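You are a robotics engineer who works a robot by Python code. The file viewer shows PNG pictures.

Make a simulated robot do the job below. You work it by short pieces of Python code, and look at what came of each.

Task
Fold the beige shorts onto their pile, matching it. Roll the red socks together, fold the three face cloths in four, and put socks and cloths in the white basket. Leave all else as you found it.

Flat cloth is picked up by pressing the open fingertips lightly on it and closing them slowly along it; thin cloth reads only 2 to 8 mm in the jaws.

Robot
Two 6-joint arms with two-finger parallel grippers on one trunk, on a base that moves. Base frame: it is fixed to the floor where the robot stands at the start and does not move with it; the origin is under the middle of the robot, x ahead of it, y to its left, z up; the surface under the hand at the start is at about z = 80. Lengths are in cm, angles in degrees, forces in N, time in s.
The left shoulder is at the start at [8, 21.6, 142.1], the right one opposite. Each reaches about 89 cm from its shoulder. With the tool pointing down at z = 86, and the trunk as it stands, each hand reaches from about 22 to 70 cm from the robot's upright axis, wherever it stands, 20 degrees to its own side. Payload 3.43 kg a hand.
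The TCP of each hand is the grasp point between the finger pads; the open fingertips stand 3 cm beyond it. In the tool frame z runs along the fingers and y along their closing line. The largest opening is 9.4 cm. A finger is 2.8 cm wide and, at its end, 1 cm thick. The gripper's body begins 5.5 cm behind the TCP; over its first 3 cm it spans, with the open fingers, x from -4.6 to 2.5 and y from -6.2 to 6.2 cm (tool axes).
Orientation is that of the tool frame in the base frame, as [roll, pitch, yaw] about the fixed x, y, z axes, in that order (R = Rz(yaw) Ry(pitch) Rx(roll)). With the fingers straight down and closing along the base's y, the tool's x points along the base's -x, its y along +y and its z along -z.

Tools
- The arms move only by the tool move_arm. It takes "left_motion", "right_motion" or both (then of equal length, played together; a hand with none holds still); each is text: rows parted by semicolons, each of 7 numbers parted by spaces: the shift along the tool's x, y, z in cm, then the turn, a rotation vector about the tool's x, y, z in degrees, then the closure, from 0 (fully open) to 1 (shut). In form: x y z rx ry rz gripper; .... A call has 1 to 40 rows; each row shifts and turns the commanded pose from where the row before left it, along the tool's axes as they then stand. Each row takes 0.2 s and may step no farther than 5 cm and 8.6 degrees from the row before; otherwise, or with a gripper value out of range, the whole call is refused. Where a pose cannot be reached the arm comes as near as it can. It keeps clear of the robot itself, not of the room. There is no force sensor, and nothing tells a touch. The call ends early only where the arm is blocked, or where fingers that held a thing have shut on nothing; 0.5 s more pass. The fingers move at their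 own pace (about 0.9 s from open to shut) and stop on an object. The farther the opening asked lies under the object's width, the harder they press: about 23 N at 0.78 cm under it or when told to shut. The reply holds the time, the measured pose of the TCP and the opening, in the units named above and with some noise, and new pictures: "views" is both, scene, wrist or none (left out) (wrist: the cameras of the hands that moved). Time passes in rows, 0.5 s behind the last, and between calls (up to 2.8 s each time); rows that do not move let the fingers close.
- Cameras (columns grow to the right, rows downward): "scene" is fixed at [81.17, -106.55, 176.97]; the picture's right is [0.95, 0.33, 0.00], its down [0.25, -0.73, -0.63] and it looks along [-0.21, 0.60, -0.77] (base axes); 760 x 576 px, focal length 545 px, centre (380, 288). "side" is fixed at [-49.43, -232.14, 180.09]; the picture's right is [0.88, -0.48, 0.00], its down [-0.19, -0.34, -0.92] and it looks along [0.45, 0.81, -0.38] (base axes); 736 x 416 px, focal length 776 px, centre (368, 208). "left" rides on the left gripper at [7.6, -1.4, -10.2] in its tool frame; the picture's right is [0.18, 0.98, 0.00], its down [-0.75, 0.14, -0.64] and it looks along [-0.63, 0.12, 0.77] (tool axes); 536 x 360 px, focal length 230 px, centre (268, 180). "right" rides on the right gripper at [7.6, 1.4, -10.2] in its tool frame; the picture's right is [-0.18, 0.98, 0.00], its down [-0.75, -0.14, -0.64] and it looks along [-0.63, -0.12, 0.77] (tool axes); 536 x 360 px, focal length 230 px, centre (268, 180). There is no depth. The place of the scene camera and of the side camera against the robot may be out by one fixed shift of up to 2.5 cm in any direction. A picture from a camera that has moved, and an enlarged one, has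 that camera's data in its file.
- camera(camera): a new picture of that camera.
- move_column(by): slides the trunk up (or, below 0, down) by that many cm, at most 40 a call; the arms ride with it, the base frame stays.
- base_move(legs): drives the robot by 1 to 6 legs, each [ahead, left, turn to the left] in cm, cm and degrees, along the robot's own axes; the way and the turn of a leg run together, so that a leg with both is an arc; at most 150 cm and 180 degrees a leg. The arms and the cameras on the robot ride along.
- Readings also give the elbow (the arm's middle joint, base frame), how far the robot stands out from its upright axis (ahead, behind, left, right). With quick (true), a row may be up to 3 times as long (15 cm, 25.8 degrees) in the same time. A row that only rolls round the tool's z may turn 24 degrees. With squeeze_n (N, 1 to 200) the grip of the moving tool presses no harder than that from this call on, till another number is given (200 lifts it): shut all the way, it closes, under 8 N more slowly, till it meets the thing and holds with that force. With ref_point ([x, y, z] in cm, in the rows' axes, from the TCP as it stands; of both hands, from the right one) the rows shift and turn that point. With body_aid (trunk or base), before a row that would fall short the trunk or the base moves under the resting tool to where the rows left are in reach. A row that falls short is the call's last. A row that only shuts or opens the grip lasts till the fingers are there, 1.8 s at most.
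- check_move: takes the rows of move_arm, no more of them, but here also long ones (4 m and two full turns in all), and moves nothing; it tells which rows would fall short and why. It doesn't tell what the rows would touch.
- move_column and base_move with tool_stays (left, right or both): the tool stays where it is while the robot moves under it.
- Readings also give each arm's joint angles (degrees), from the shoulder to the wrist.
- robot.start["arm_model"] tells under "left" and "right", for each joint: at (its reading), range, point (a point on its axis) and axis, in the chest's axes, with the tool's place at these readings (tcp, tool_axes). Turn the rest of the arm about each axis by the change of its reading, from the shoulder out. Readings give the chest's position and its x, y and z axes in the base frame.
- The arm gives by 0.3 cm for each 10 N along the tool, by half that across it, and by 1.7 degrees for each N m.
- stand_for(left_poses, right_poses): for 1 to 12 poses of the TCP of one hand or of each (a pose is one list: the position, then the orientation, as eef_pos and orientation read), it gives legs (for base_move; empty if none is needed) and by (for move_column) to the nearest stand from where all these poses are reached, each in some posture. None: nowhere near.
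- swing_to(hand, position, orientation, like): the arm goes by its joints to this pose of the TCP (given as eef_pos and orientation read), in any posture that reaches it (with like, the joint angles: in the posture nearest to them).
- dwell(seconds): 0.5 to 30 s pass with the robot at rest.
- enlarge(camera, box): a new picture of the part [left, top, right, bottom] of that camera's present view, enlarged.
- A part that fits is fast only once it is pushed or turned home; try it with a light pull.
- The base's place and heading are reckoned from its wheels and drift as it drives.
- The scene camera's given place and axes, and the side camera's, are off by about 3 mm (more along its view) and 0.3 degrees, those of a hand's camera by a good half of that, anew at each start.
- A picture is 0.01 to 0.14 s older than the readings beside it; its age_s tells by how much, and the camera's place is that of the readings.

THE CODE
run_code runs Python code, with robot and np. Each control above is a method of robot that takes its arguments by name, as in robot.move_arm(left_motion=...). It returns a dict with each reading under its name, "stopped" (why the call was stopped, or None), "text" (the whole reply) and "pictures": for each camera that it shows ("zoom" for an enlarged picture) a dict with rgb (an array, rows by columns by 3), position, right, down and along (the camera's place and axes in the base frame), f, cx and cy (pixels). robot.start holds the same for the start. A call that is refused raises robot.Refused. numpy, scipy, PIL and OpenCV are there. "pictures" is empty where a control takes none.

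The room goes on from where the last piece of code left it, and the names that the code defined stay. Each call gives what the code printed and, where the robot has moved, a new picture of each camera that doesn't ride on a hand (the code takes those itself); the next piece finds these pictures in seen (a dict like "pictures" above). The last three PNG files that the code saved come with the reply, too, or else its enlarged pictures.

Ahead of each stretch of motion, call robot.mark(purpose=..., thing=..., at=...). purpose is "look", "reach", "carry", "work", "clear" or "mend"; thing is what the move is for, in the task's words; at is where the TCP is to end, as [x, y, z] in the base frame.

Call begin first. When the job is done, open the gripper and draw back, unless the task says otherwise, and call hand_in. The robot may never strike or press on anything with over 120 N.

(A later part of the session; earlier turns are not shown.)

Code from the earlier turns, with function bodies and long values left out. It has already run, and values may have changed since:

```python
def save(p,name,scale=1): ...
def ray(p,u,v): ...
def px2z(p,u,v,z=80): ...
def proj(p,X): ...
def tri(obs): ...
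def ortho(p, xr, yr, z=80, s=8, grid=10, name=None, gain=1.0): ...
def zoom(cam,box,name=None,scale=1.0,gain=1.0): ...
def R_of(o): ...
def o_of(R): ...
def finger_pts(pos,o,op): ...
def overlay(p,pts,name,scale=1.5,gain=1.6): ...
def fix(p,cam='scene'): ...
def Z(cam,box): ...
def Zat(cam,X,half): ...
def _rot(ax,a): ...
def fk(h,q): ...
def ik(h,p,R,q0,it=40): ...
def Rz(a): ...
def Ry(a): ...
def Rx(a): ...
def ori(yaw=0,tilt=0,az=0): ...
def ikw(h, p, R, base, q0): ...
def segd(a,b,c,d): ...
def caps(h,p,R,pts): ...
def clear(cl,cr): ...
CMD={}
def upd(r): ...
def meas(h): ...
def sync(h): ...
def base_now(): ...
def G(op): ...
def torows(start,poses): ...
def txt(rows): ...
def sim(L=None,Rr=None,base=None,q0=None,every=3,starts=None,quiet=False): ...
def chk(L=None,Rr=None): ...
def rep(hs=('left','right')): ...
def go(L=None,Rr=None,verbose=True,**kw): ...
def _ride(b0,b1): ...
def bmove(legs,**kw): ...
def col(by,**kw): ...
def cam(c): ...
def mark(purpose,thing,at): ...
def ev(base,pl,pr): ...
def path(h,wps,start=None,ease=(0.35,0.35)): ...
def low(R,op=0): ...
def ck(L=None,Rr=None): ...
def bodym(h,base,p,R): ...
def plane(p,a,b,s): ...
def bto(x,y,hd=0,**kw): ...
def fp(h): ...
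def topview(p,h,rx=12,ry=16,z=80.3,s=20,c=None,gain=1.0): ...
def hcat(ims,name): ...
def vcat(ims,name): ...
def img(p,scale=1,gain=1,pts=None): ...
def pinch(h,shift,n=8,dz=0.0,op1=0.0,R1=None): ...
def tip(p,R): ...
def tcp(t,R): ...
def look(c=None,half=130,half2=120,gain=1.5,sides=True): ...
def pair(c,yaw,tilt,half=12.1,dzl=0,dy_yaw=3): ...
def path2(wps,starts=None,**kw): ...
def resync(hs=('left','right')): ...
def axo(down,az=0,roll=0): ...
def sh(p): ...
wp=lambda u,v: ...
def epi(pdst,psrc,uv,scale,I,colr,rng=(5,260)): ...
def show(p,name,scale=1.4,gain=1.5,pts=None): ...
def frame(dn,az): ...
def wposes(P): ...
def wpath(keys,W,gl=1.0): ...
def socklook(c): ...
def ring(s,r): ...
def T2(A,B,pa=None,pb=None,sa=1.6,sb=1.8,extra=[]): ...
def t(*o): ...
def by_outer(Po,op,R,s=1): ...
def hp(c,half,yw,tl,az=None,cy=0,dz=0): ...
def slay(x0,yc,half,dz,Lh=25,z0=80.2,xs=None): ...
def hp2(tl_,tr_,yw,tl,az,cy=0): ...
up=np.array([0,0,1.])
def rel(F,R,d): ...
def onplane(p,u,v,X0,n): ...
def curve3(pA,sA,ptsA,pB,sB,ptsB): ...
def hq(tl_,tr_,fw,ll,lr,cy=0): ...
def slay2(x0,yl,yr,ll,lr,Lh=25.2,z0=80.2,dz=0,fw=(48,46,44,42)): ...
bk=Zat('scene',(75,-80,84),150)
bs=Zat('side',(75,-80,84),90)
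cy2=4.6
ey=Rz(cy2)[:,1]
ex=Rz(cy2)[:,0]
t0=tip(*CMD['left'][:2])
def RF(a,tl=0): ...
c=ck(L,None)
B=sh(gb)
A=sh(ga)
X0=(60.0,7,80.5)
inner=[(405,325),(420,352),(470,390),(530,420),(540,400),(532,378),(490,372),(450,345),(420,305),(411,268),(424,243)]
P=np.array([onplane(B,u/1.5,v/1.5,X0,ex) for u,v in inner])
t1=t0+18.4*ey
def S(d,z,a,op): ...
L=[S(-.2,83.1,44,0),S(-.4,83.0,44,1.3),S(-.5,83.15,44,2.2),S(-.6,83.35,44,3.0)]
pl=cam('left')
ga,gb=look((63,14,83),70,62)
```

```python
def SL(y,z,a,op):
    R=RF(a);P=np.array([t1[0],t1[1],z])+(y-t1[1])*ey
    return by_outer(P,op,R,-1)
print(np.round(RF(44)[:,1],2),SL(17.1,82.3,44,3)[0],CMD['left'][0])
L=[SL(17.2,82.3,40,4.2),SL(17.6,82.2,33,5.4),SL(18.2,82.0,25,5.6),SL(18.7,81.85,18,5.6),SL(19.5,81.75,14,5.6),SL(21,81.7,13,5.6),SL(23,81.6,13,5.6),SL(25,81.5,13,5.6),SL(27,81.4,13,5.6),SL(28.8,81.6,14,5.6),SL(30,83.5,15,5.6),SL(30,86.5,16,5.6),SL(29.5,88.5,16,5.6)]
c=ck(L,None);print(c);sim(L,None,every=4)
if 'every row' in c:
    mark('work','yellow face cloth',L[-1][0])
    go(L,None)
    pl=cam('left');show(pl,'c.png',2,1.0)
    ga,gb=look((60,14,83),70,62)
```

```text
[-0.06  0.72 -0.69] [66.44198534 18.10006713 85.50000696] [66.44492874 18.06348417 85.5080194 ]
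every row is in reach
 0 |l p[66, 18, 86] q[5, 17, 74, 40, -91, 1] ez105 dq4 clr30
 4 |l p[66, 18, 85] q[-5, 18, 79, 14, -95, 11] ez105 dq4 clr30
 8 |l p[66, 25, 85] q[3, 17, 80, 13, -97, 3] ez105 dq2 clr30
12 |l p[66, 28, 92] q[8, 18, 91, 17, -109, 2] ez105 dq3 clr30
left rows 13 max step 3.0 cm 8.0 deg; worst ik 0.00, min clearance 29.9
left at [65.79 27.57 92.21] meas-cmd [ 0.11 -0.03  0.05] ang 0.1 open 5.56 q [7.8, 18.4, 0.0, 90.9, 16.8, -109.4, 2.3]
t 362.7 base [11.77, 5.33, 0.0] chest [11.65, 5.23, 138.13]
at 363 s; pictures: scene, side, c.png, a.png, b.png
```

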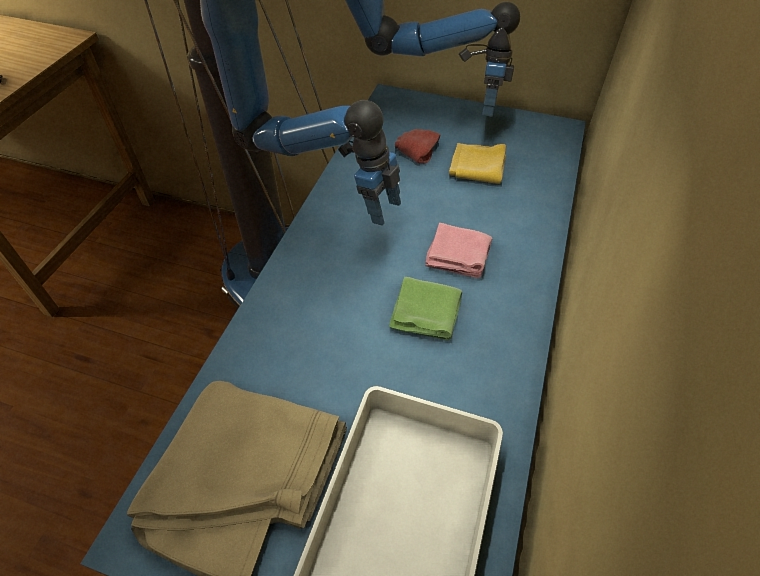

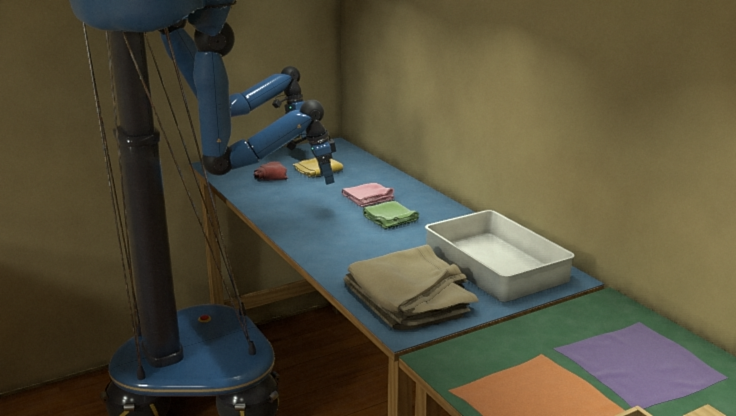

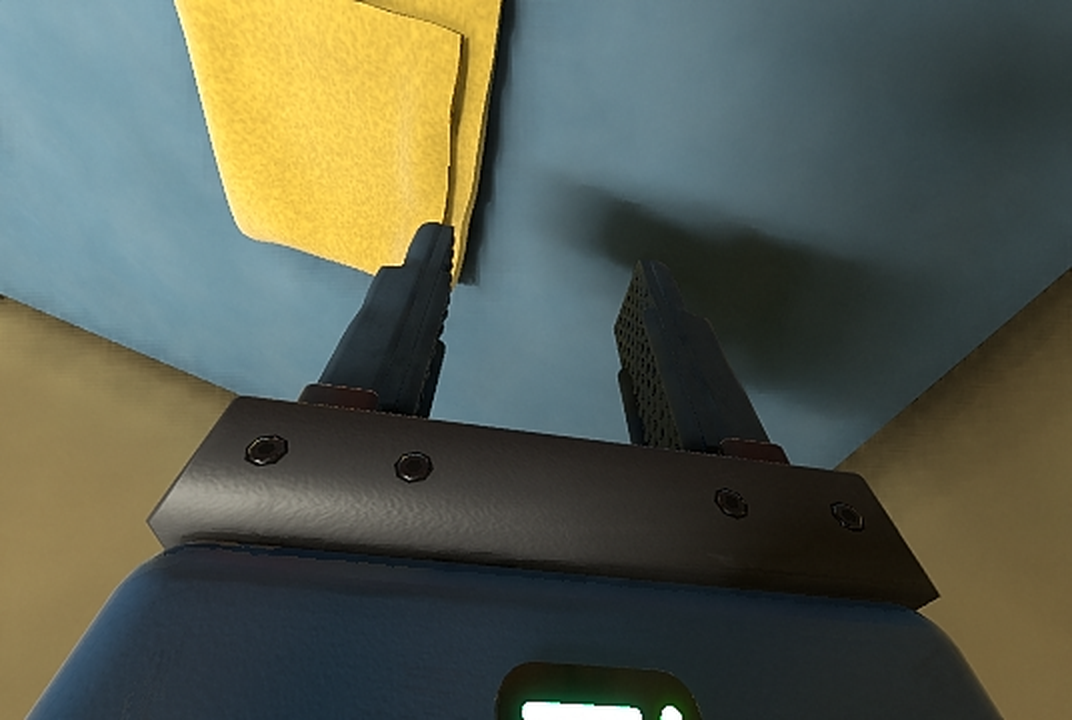

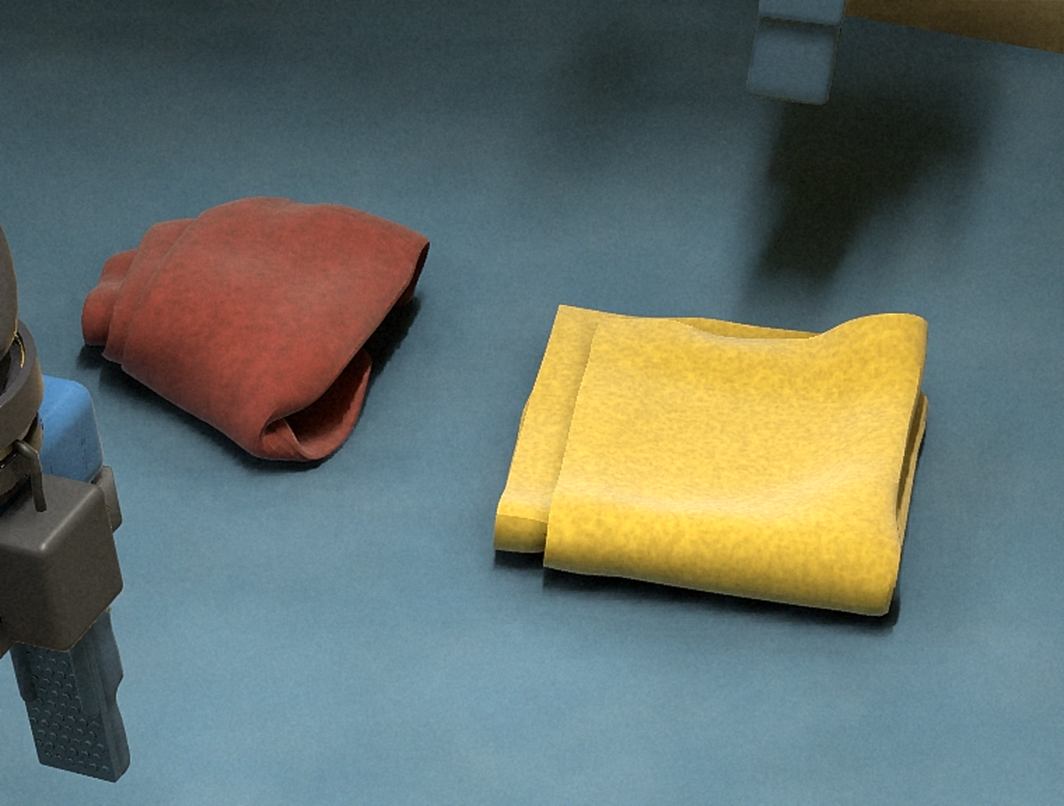

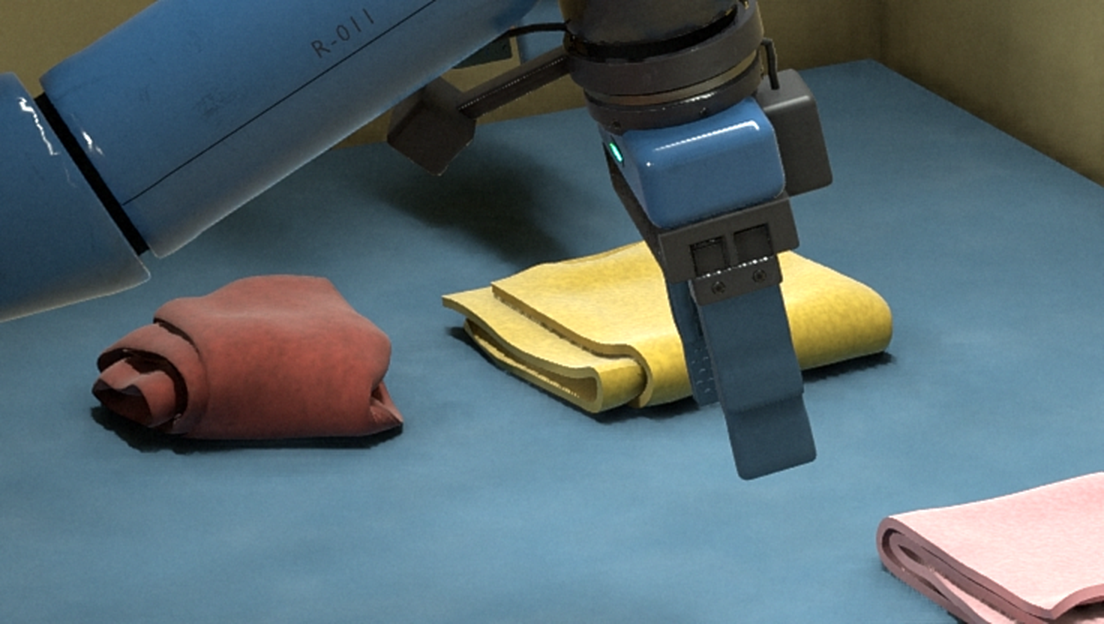

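```python
A=sh(ga);B=sh(gb)
I1=ortho(A,(38,78),(2,28),82.3,22,2,None,1.5)
BK=sh(bk);BS=sh(bs)
I1.save('a.png')
I2=ortho(BK,(55,92),(-102,-56),88,16,2,None,1.1);I3=ortho(BK,(55,92),(-102,-56),80.5,16,2,None,1.1);hcat([I2,I3],'b.png')
for n_,(u,v) in dict(nl=(148,152),fl=(520,56),fr=(1030,322),nr=(615,452)).items(): print(n_,np.round(px2z(BS,u/1.5,v/1.5,88),1))
print('sock pts',t((A,1.4,300,460),(B,1.5,402,428)),t((A,1.4,84,320),(B,1.5,93,392)))
```

```text
nl [ 63.3 -63.9  88. ]
fl [ 85.7 -63.   88. ]
fr [ 86.9 -97.7  88. ]
nr [ 63.5 -98.7  88. ]
sock pts (array([51.73, 10.91, 80.37]), array([0.05, 0.05])) (array([41.27, 16.73, 81.12]), array([0.89, 0.89]))
at 363 s; pictures: a.png, b.png
```

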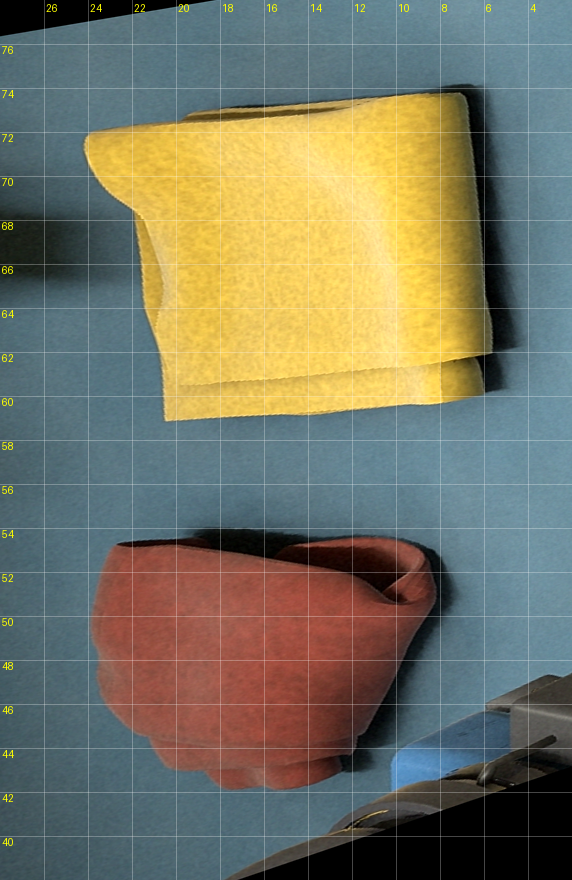

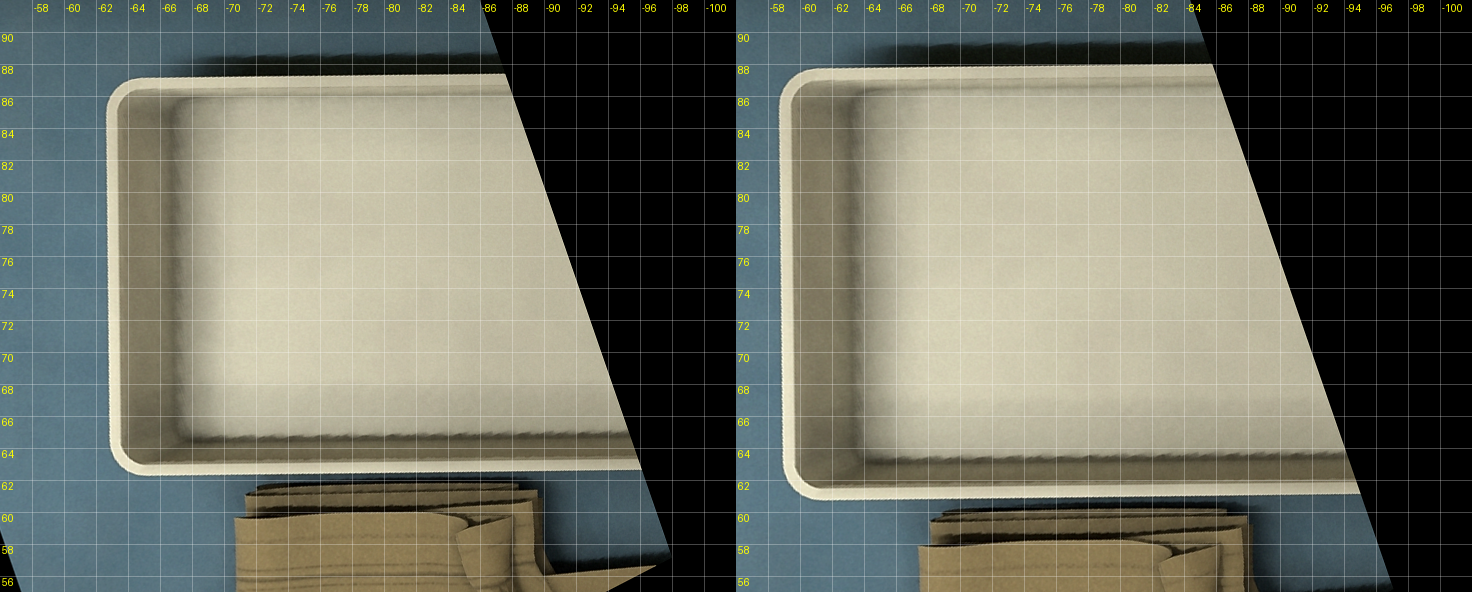

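```python
RK=ori(0,6,0)
R_=path('right',[(tcp((48,-2,91),RK),Rz(-5)@RK,G(8),6),(tcp((46.3,16.6,88.5),RK),RK,G(9.4),7)])
c=ck(None,R_);print(c);sim([CMD['left']]*len(R_),R_,every=4)
if 'every row' in c:
    mark('reach','red socks',R_[-1][0])
    go(None,R_)
    pr=cam('right');show(pr,'c.png',2,1.3,fp('right'))
    ga,gb=look((48,16,84),63,62)
```

```text
every row is in reach
 0 |l p[66, 28, 92] q[8, 18, 91, 17, -109, 2] ez105 dq0 |r p[51, -20, 94] q[8, -9, 128, 2, -108, 6] ez102 dq4 clr30
 4 |l p[66, 28, 92] q[8, 18, 91, 17, -109, 2] ez105 dq0 |r p[48, -5, 94] q[-23, -8, 127, -3, -114, 28] ez102 dq8 clr23
 8 |l p[66, 28, 92] q[8, 18, 91, 17, -109, 2] ez105 dq0 |r p[47, 8, 93] q[-44, 2, 116, -5, -113, 45] ez102 dq4 clr11
12 |l p[66, 28, 92] q[8, 18, 91, 17, -109, 2] ez105 dq0 |r p[46, 17, 91] q[-54, 10, 102, -5, -109, 52] ez103 dq2 clr3
left rows 13 max step 0.0 cm 0.0 deg; right rows 13 max step 4.1 cm 2.0 deg; worst ik 0.00, min clearance 2.7
right at [45.93 16.54 91.42] meas-cmd [-0.06 -0.06 -0.06] ang 0.3 open 9.24 q [-53.7, 10.0, 0.0, 102.5, -5.3, -108.6, 51.8]
t 365.8 base [11.76, 5.34, 0.0] chest [11.65, 5.25, 138.14]
at 366 s; pictures: scene, side, c.png, a.png, b.png
```

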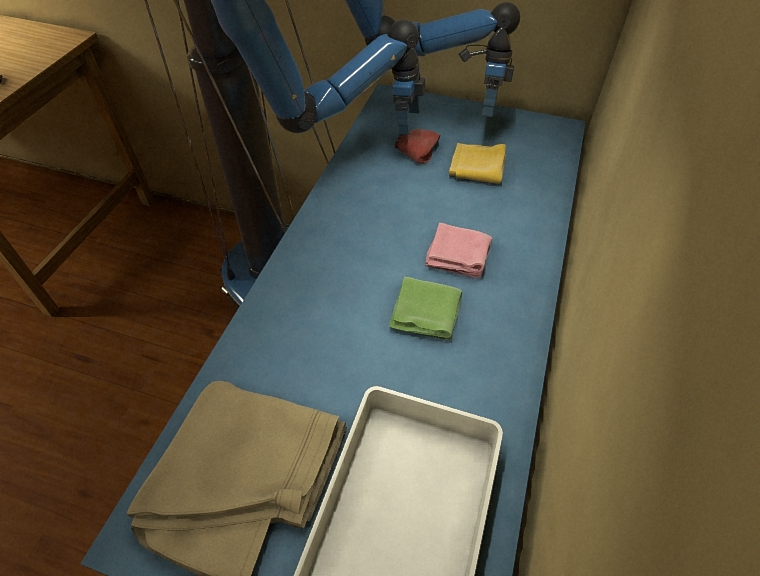

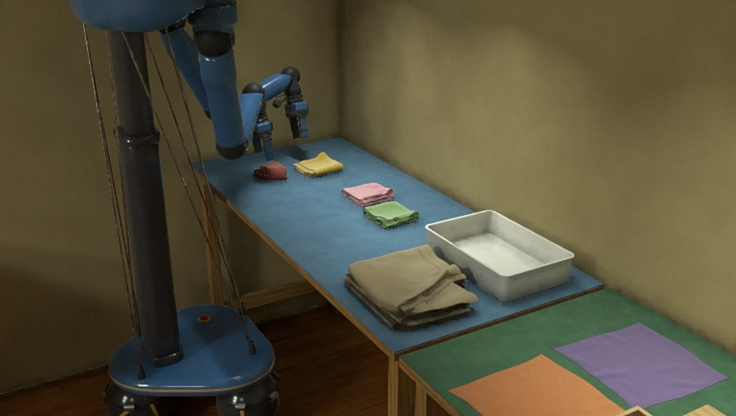

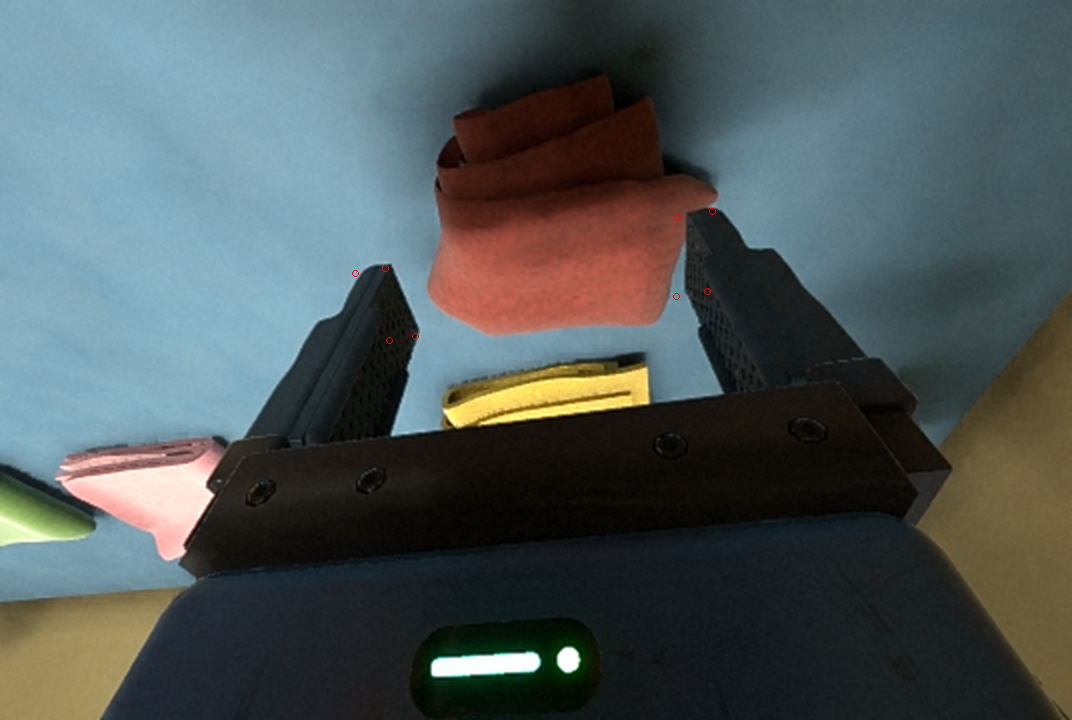

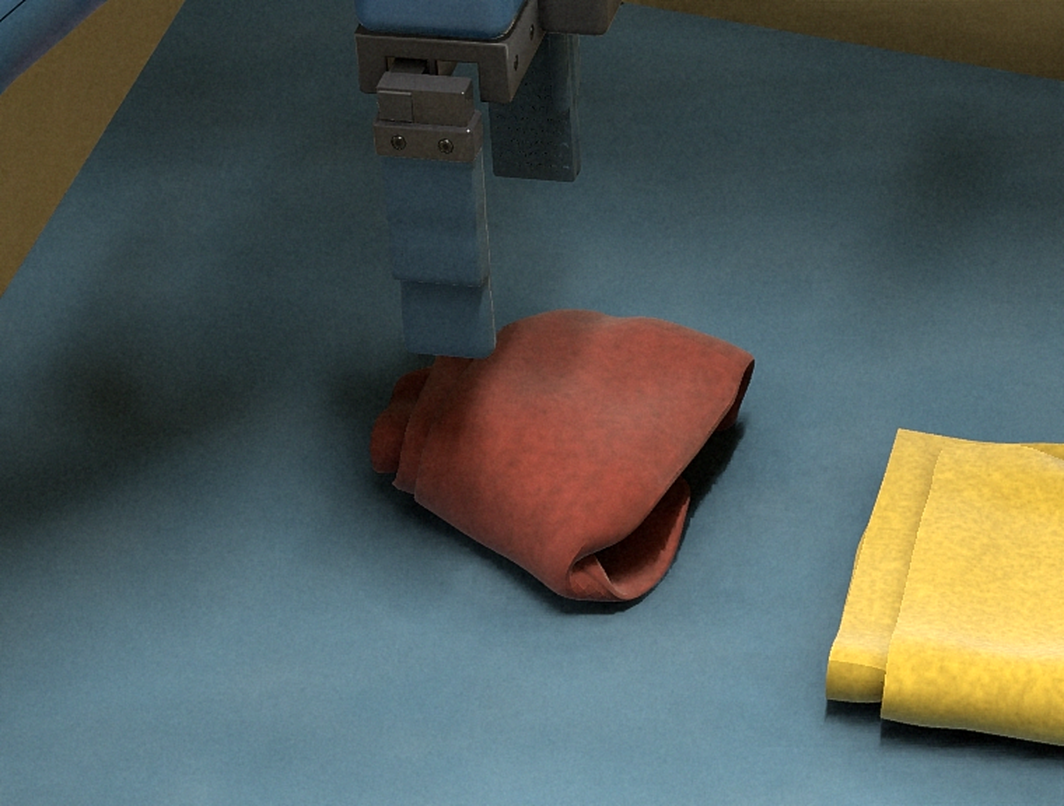

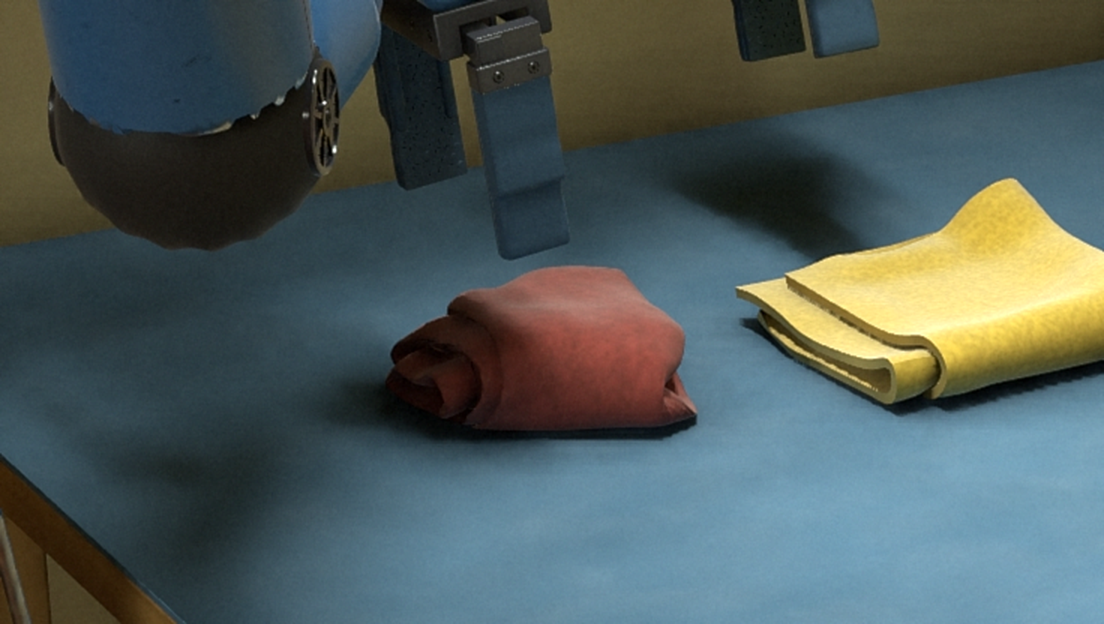

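```python
for u,v in ((437,190),(441,230),(429,290),(718,195),(686,225),(675,270),(660,320),(663,172),(652,97),(608,75),(455,115)):
    print((u,v),[np.round(px2z(pr,u/2,v/2,z)[:2],1) for z in (81,82.5,84)])
topview(pr,'right',9,11,82.5,36,c=np.array([47,17,0]),gain=1.6).save('a.png')
zr=Z('right',[190,20,380,180]);show(zr,'b.png',1.8,1.5)
```

```text
(437, 190) [array([45.9, 12.3]), array([45.2, 12.8]), array([44.5, 13.2])]
(441, 230) [array([47.8, 11.9]), array([47. , 12.3]), array([46.2, 12.8])]
(429, 290) [array([51.1, 10.1]), array([50. , 10.7]), array([49. , 11.3])]
(718, 195) [array([48.5, 24.8]), array([47.7, 24.3]), array([46.8, 23.7])]
(686, 225) [array([49.8, 23.4]), array([48.8, 23. ]), array([47.9, 22.6])]
(675, 270) [array([52.3, 23. ]), array([51.2, 22.6]), array([50. , 22.2])]
(660, 320) [array([55.7, 22.2]), array([54.3, 21.9]), array([52.9, 21.6])]
(663, 172) [array([47. , 22.3]), array([46.2, 22. ]), array([45.5, 21.6])]
(652, 97) [array([43.8, 21.8]), array([43.3, 21.5]), array([42.8, 21.2])]
(608, 75) [array([42.8, 20.2]), array([42.3, 20. ]), array([41.9, 19.8])]
(455, 115) [array([43. , 14.1]), array([42.6, 14.4]), array([42.1, 14.7])]
at 366 s; pictures: a.png, b.png
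```

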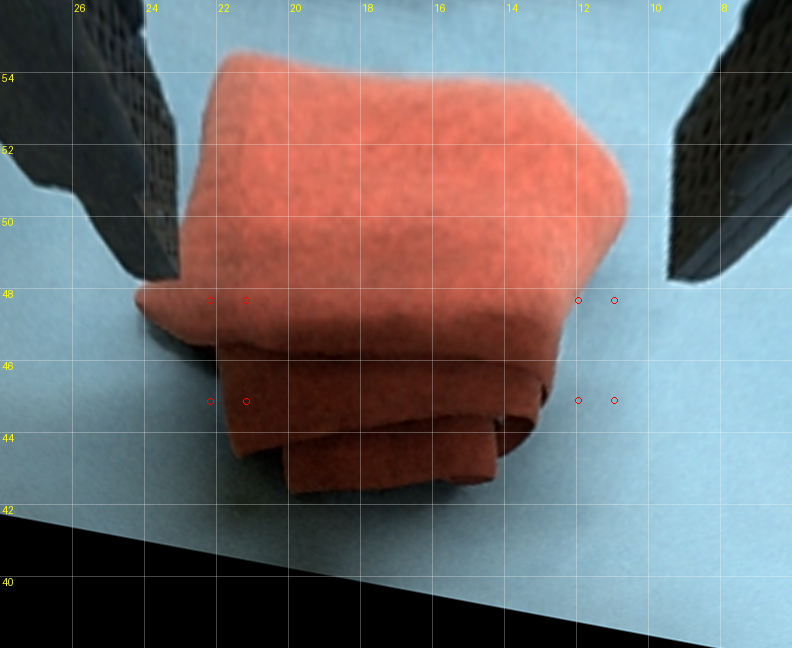

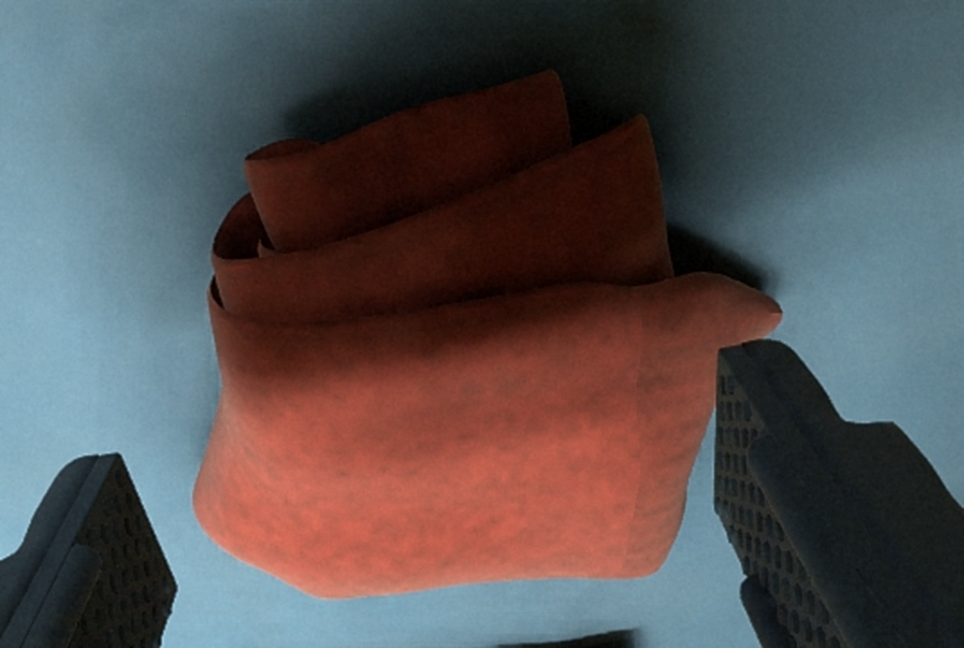

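```python
RK=ori(-2,3,0)
R_=path('right',[(tcp((44.2,17.35,85),RK),RK,G(9.4),3),(tcp((44.1,17.35,81.5),RK),RK,G(9.4),3),(tcp((45.0,17.3,80.45),RK),RK,G(9.4),2),(tcp((45.9,17.25,80.4),RK),RK,G(9.4),2)])
c=ck(None,R_);print(c);sim([CMD['left']]*len(R_),R_,every=3)
```

```text
every row is in reach
 0 |l p[66, 28, 92] q[8, 18, 91, 17, -109, 2] ez105 dq0 |r p[45, 17, 91] q[-54, 10, 101, -4, -108, 53] ez103 dq2 clr3
 3 |l p[66, 28, 92] q[8, 18, 91, 17, -109, 2] ez105 dq0 |r p[44, 17, 87] q[-55, 9, 95, -3, -103, 57] ez103 dq2 clr2
 6 |l p[66, 28, 92] q[8, 18, 91, 17, -109, 2] ez105 dq0 |r p[44, 17, 84] q[-55, 9, 90, -2, -97, 57] ez103 dq2 clr3
 9 |l p[66, 28, 92] q[8, 18, 91, 17, -109, 2] ez105 dq0 |r p[46, 17, 83] q[-53, 10, 88, -2, -96, 55] ez103 dq0 clr3
left rows 10 max step 0.0 cm 0.0 deg; right rows 10 max step 1.6 cm 1.2 deg; worst ik 0.01, min clearance 2.3
at 366 s; pictures: scene, side
```

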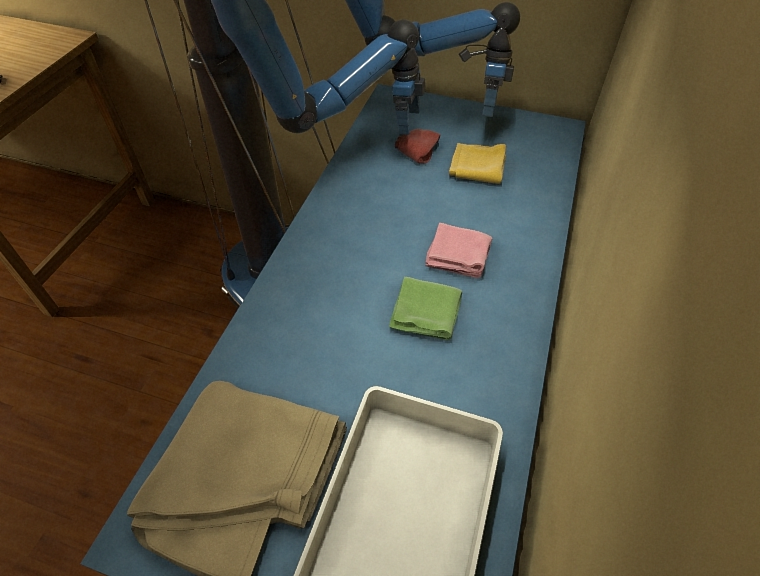

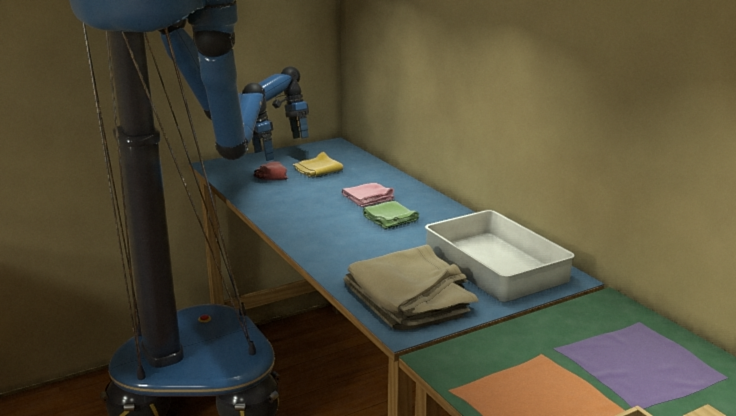

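```python
mark('reach','red socks',R_[-1][0])
RS_=R_[6:]
go(None,R_[:6])
pr=cam('right');show(pr,'c.png',2,1.5)
ga,gb=look((48,16,84),63,62)
```

```text
right at [43.93 17.28 84.36] meas-cmd [-0.01 -0.07 -0.14] ang 0.4 open 9.24 q [-55.3, 8.2, 0.0, 92.2, -2.6, -98.4, 56.8]
t 367.4 base [11.77, 5.34, 0.0] chest [11.65, 5.26, 138.14]
at 368 s; pictures: scene, side, c.png, a.png, b.png
```

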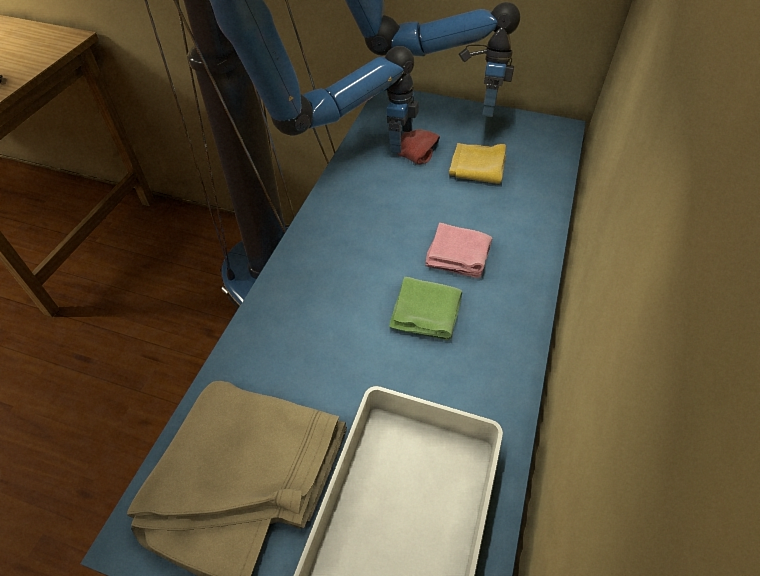

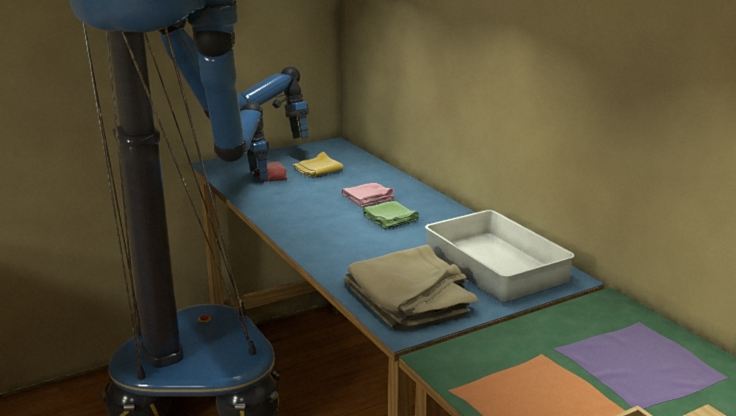

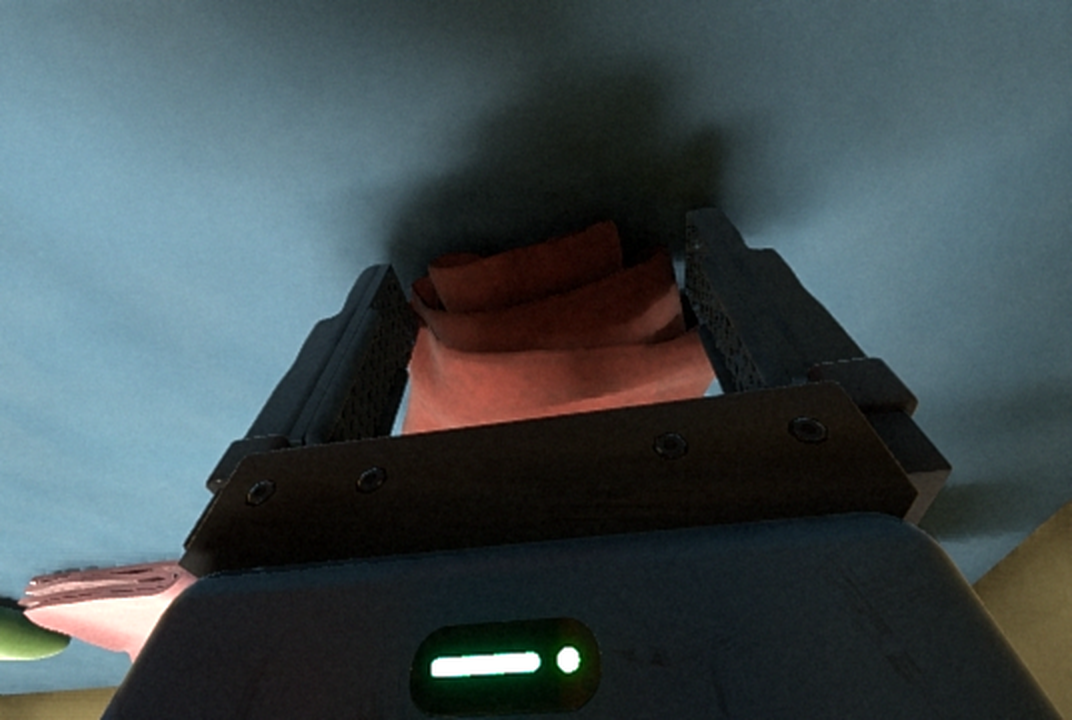

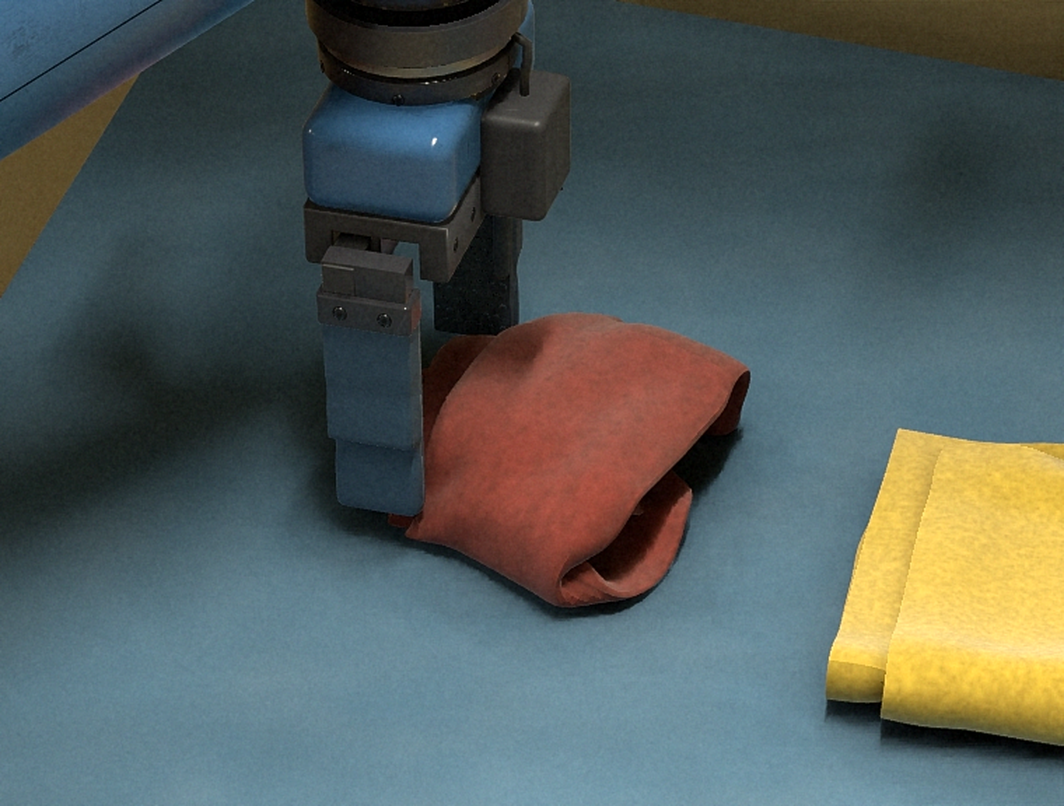

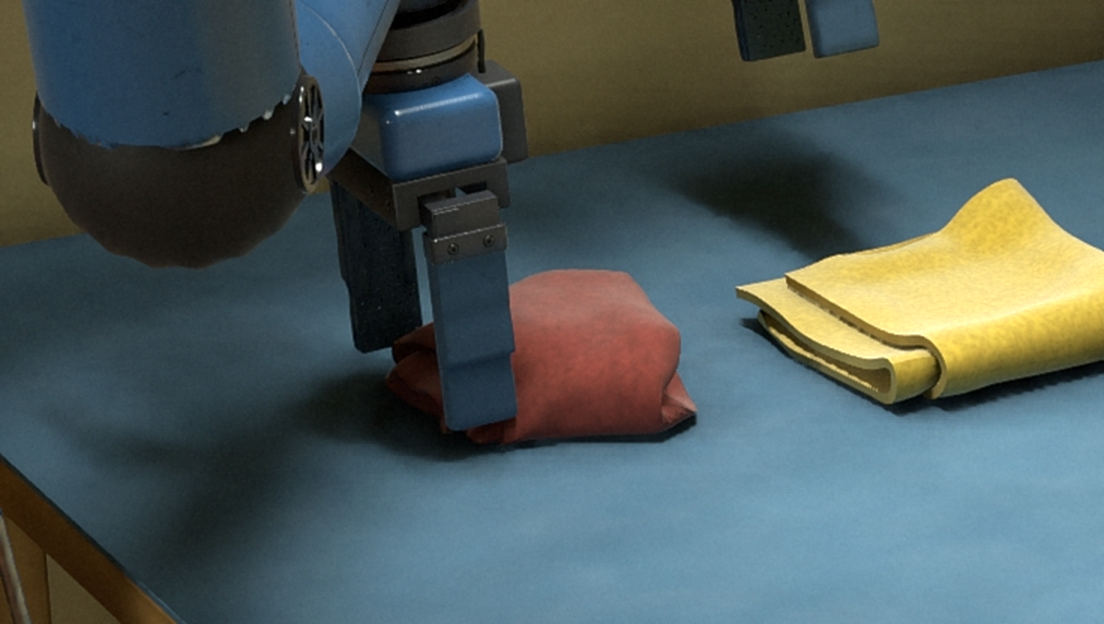

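```python
R_=path('right',[(tcp((44.5,17.3,84.8),RK),RK,G(9.4),2),(tcp((46.8,17.4,85.4),RK),RK,G(9.4),2),(tcp((47.2,17.4,81.3),RK),RK,G(9.4),4)])
c=ck(None,R_);print(c)
mark('mend','red socks',R_[-1][0])
go(None,R_)
pr=cam('right');show(pr,'c.png',2,1.5)
ga,gb=look((48,16,84),63,62)
```

```text
every row is in reach
right at [46.98 17.34 84.32] meas-cmd [-0.06 -0.06  0.02] ang 0.4 open 9.24 q [-52.0, 11.2, 0.0, 88.1, -2.5, -97.2, 53.5]
t 370.2 base [11.77, 5.34, 0.0] chest [11.62, 5.25, 138.14]
at 370 s; pictures: scene, side, c.png, a.png, b.png
```

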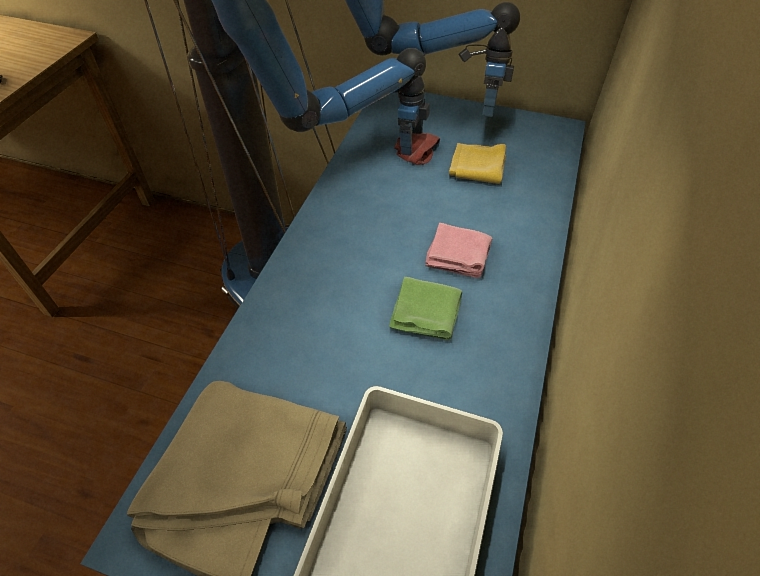

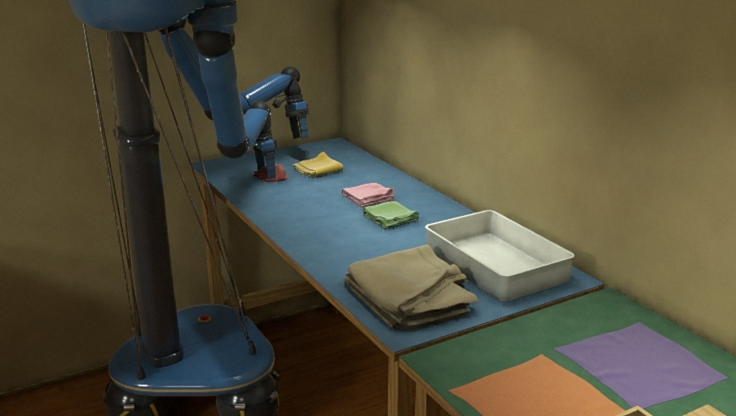

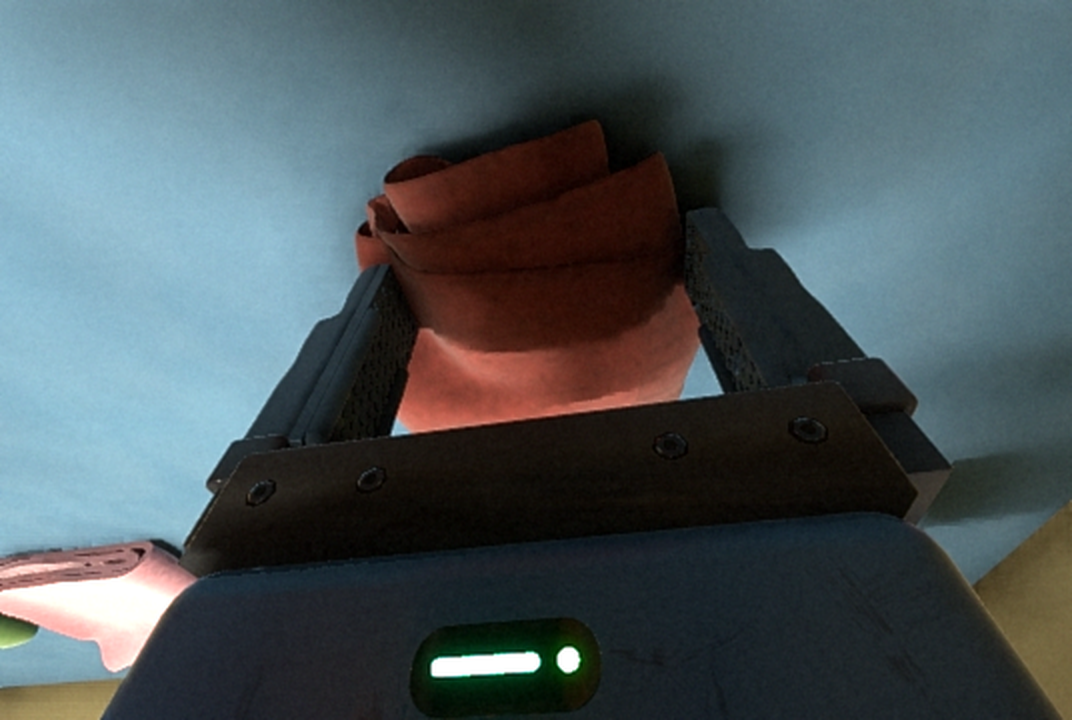

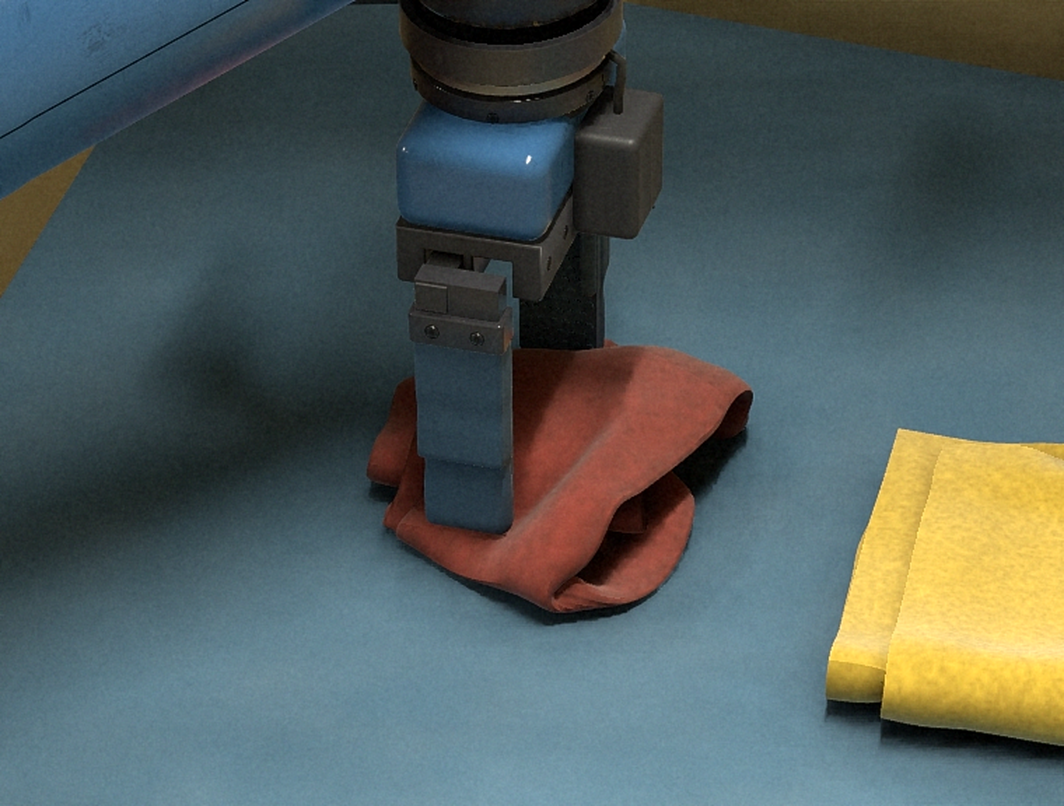

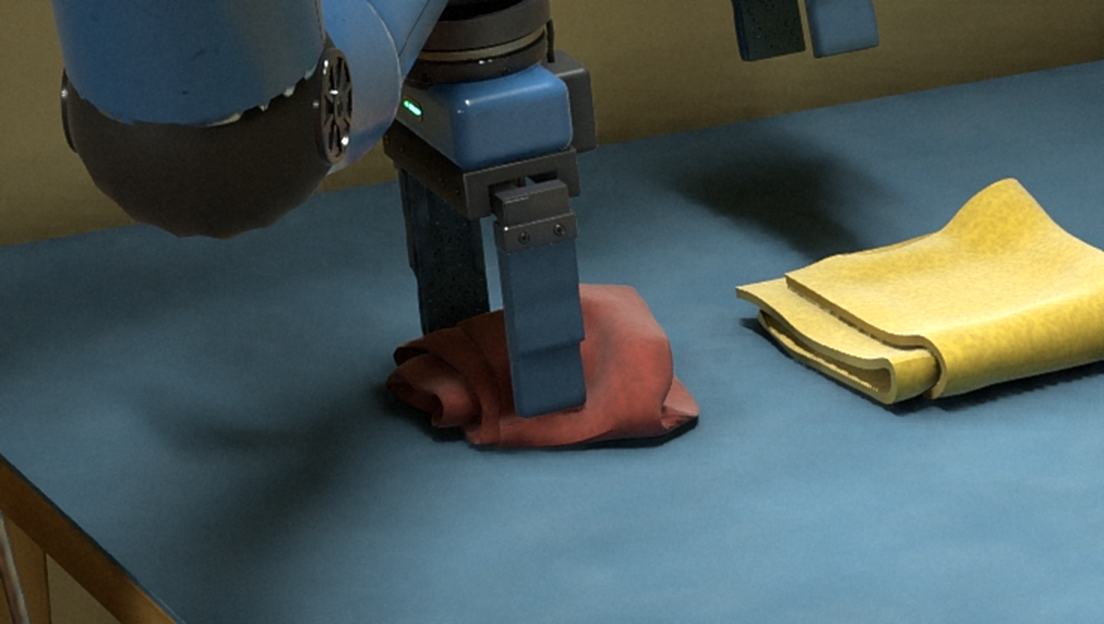

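```python
p0,R0,_=CMD['right']
R_=[(p0-up*0.25*min(1,i/2),R0,G(9.4-(9.4-5.2)*i/7)) for i in range(1,8)]
mark('work','red socks',R_[-1][0])
go(None,R_,squeeze_n=12)
pr=cam('right');show(pr,'c.png',2,1.5)
ga,gb=look((48,16,84),63,62)
```

```text
right at [47.03 17.35 84.1 ] meas-cmd [-0.01 -0.05  0.05] ang 0.5 open 5.12 q [-52.1, 11.5, 0.0, 87.3, -2.8, -97.2, 53.6]
t 373.3 base [11.77, 5.34, 0.0] chest [11.62, 5.24, 138.14]
at 373 s; pictures: scene, side, c.png, a.png, b.png
```

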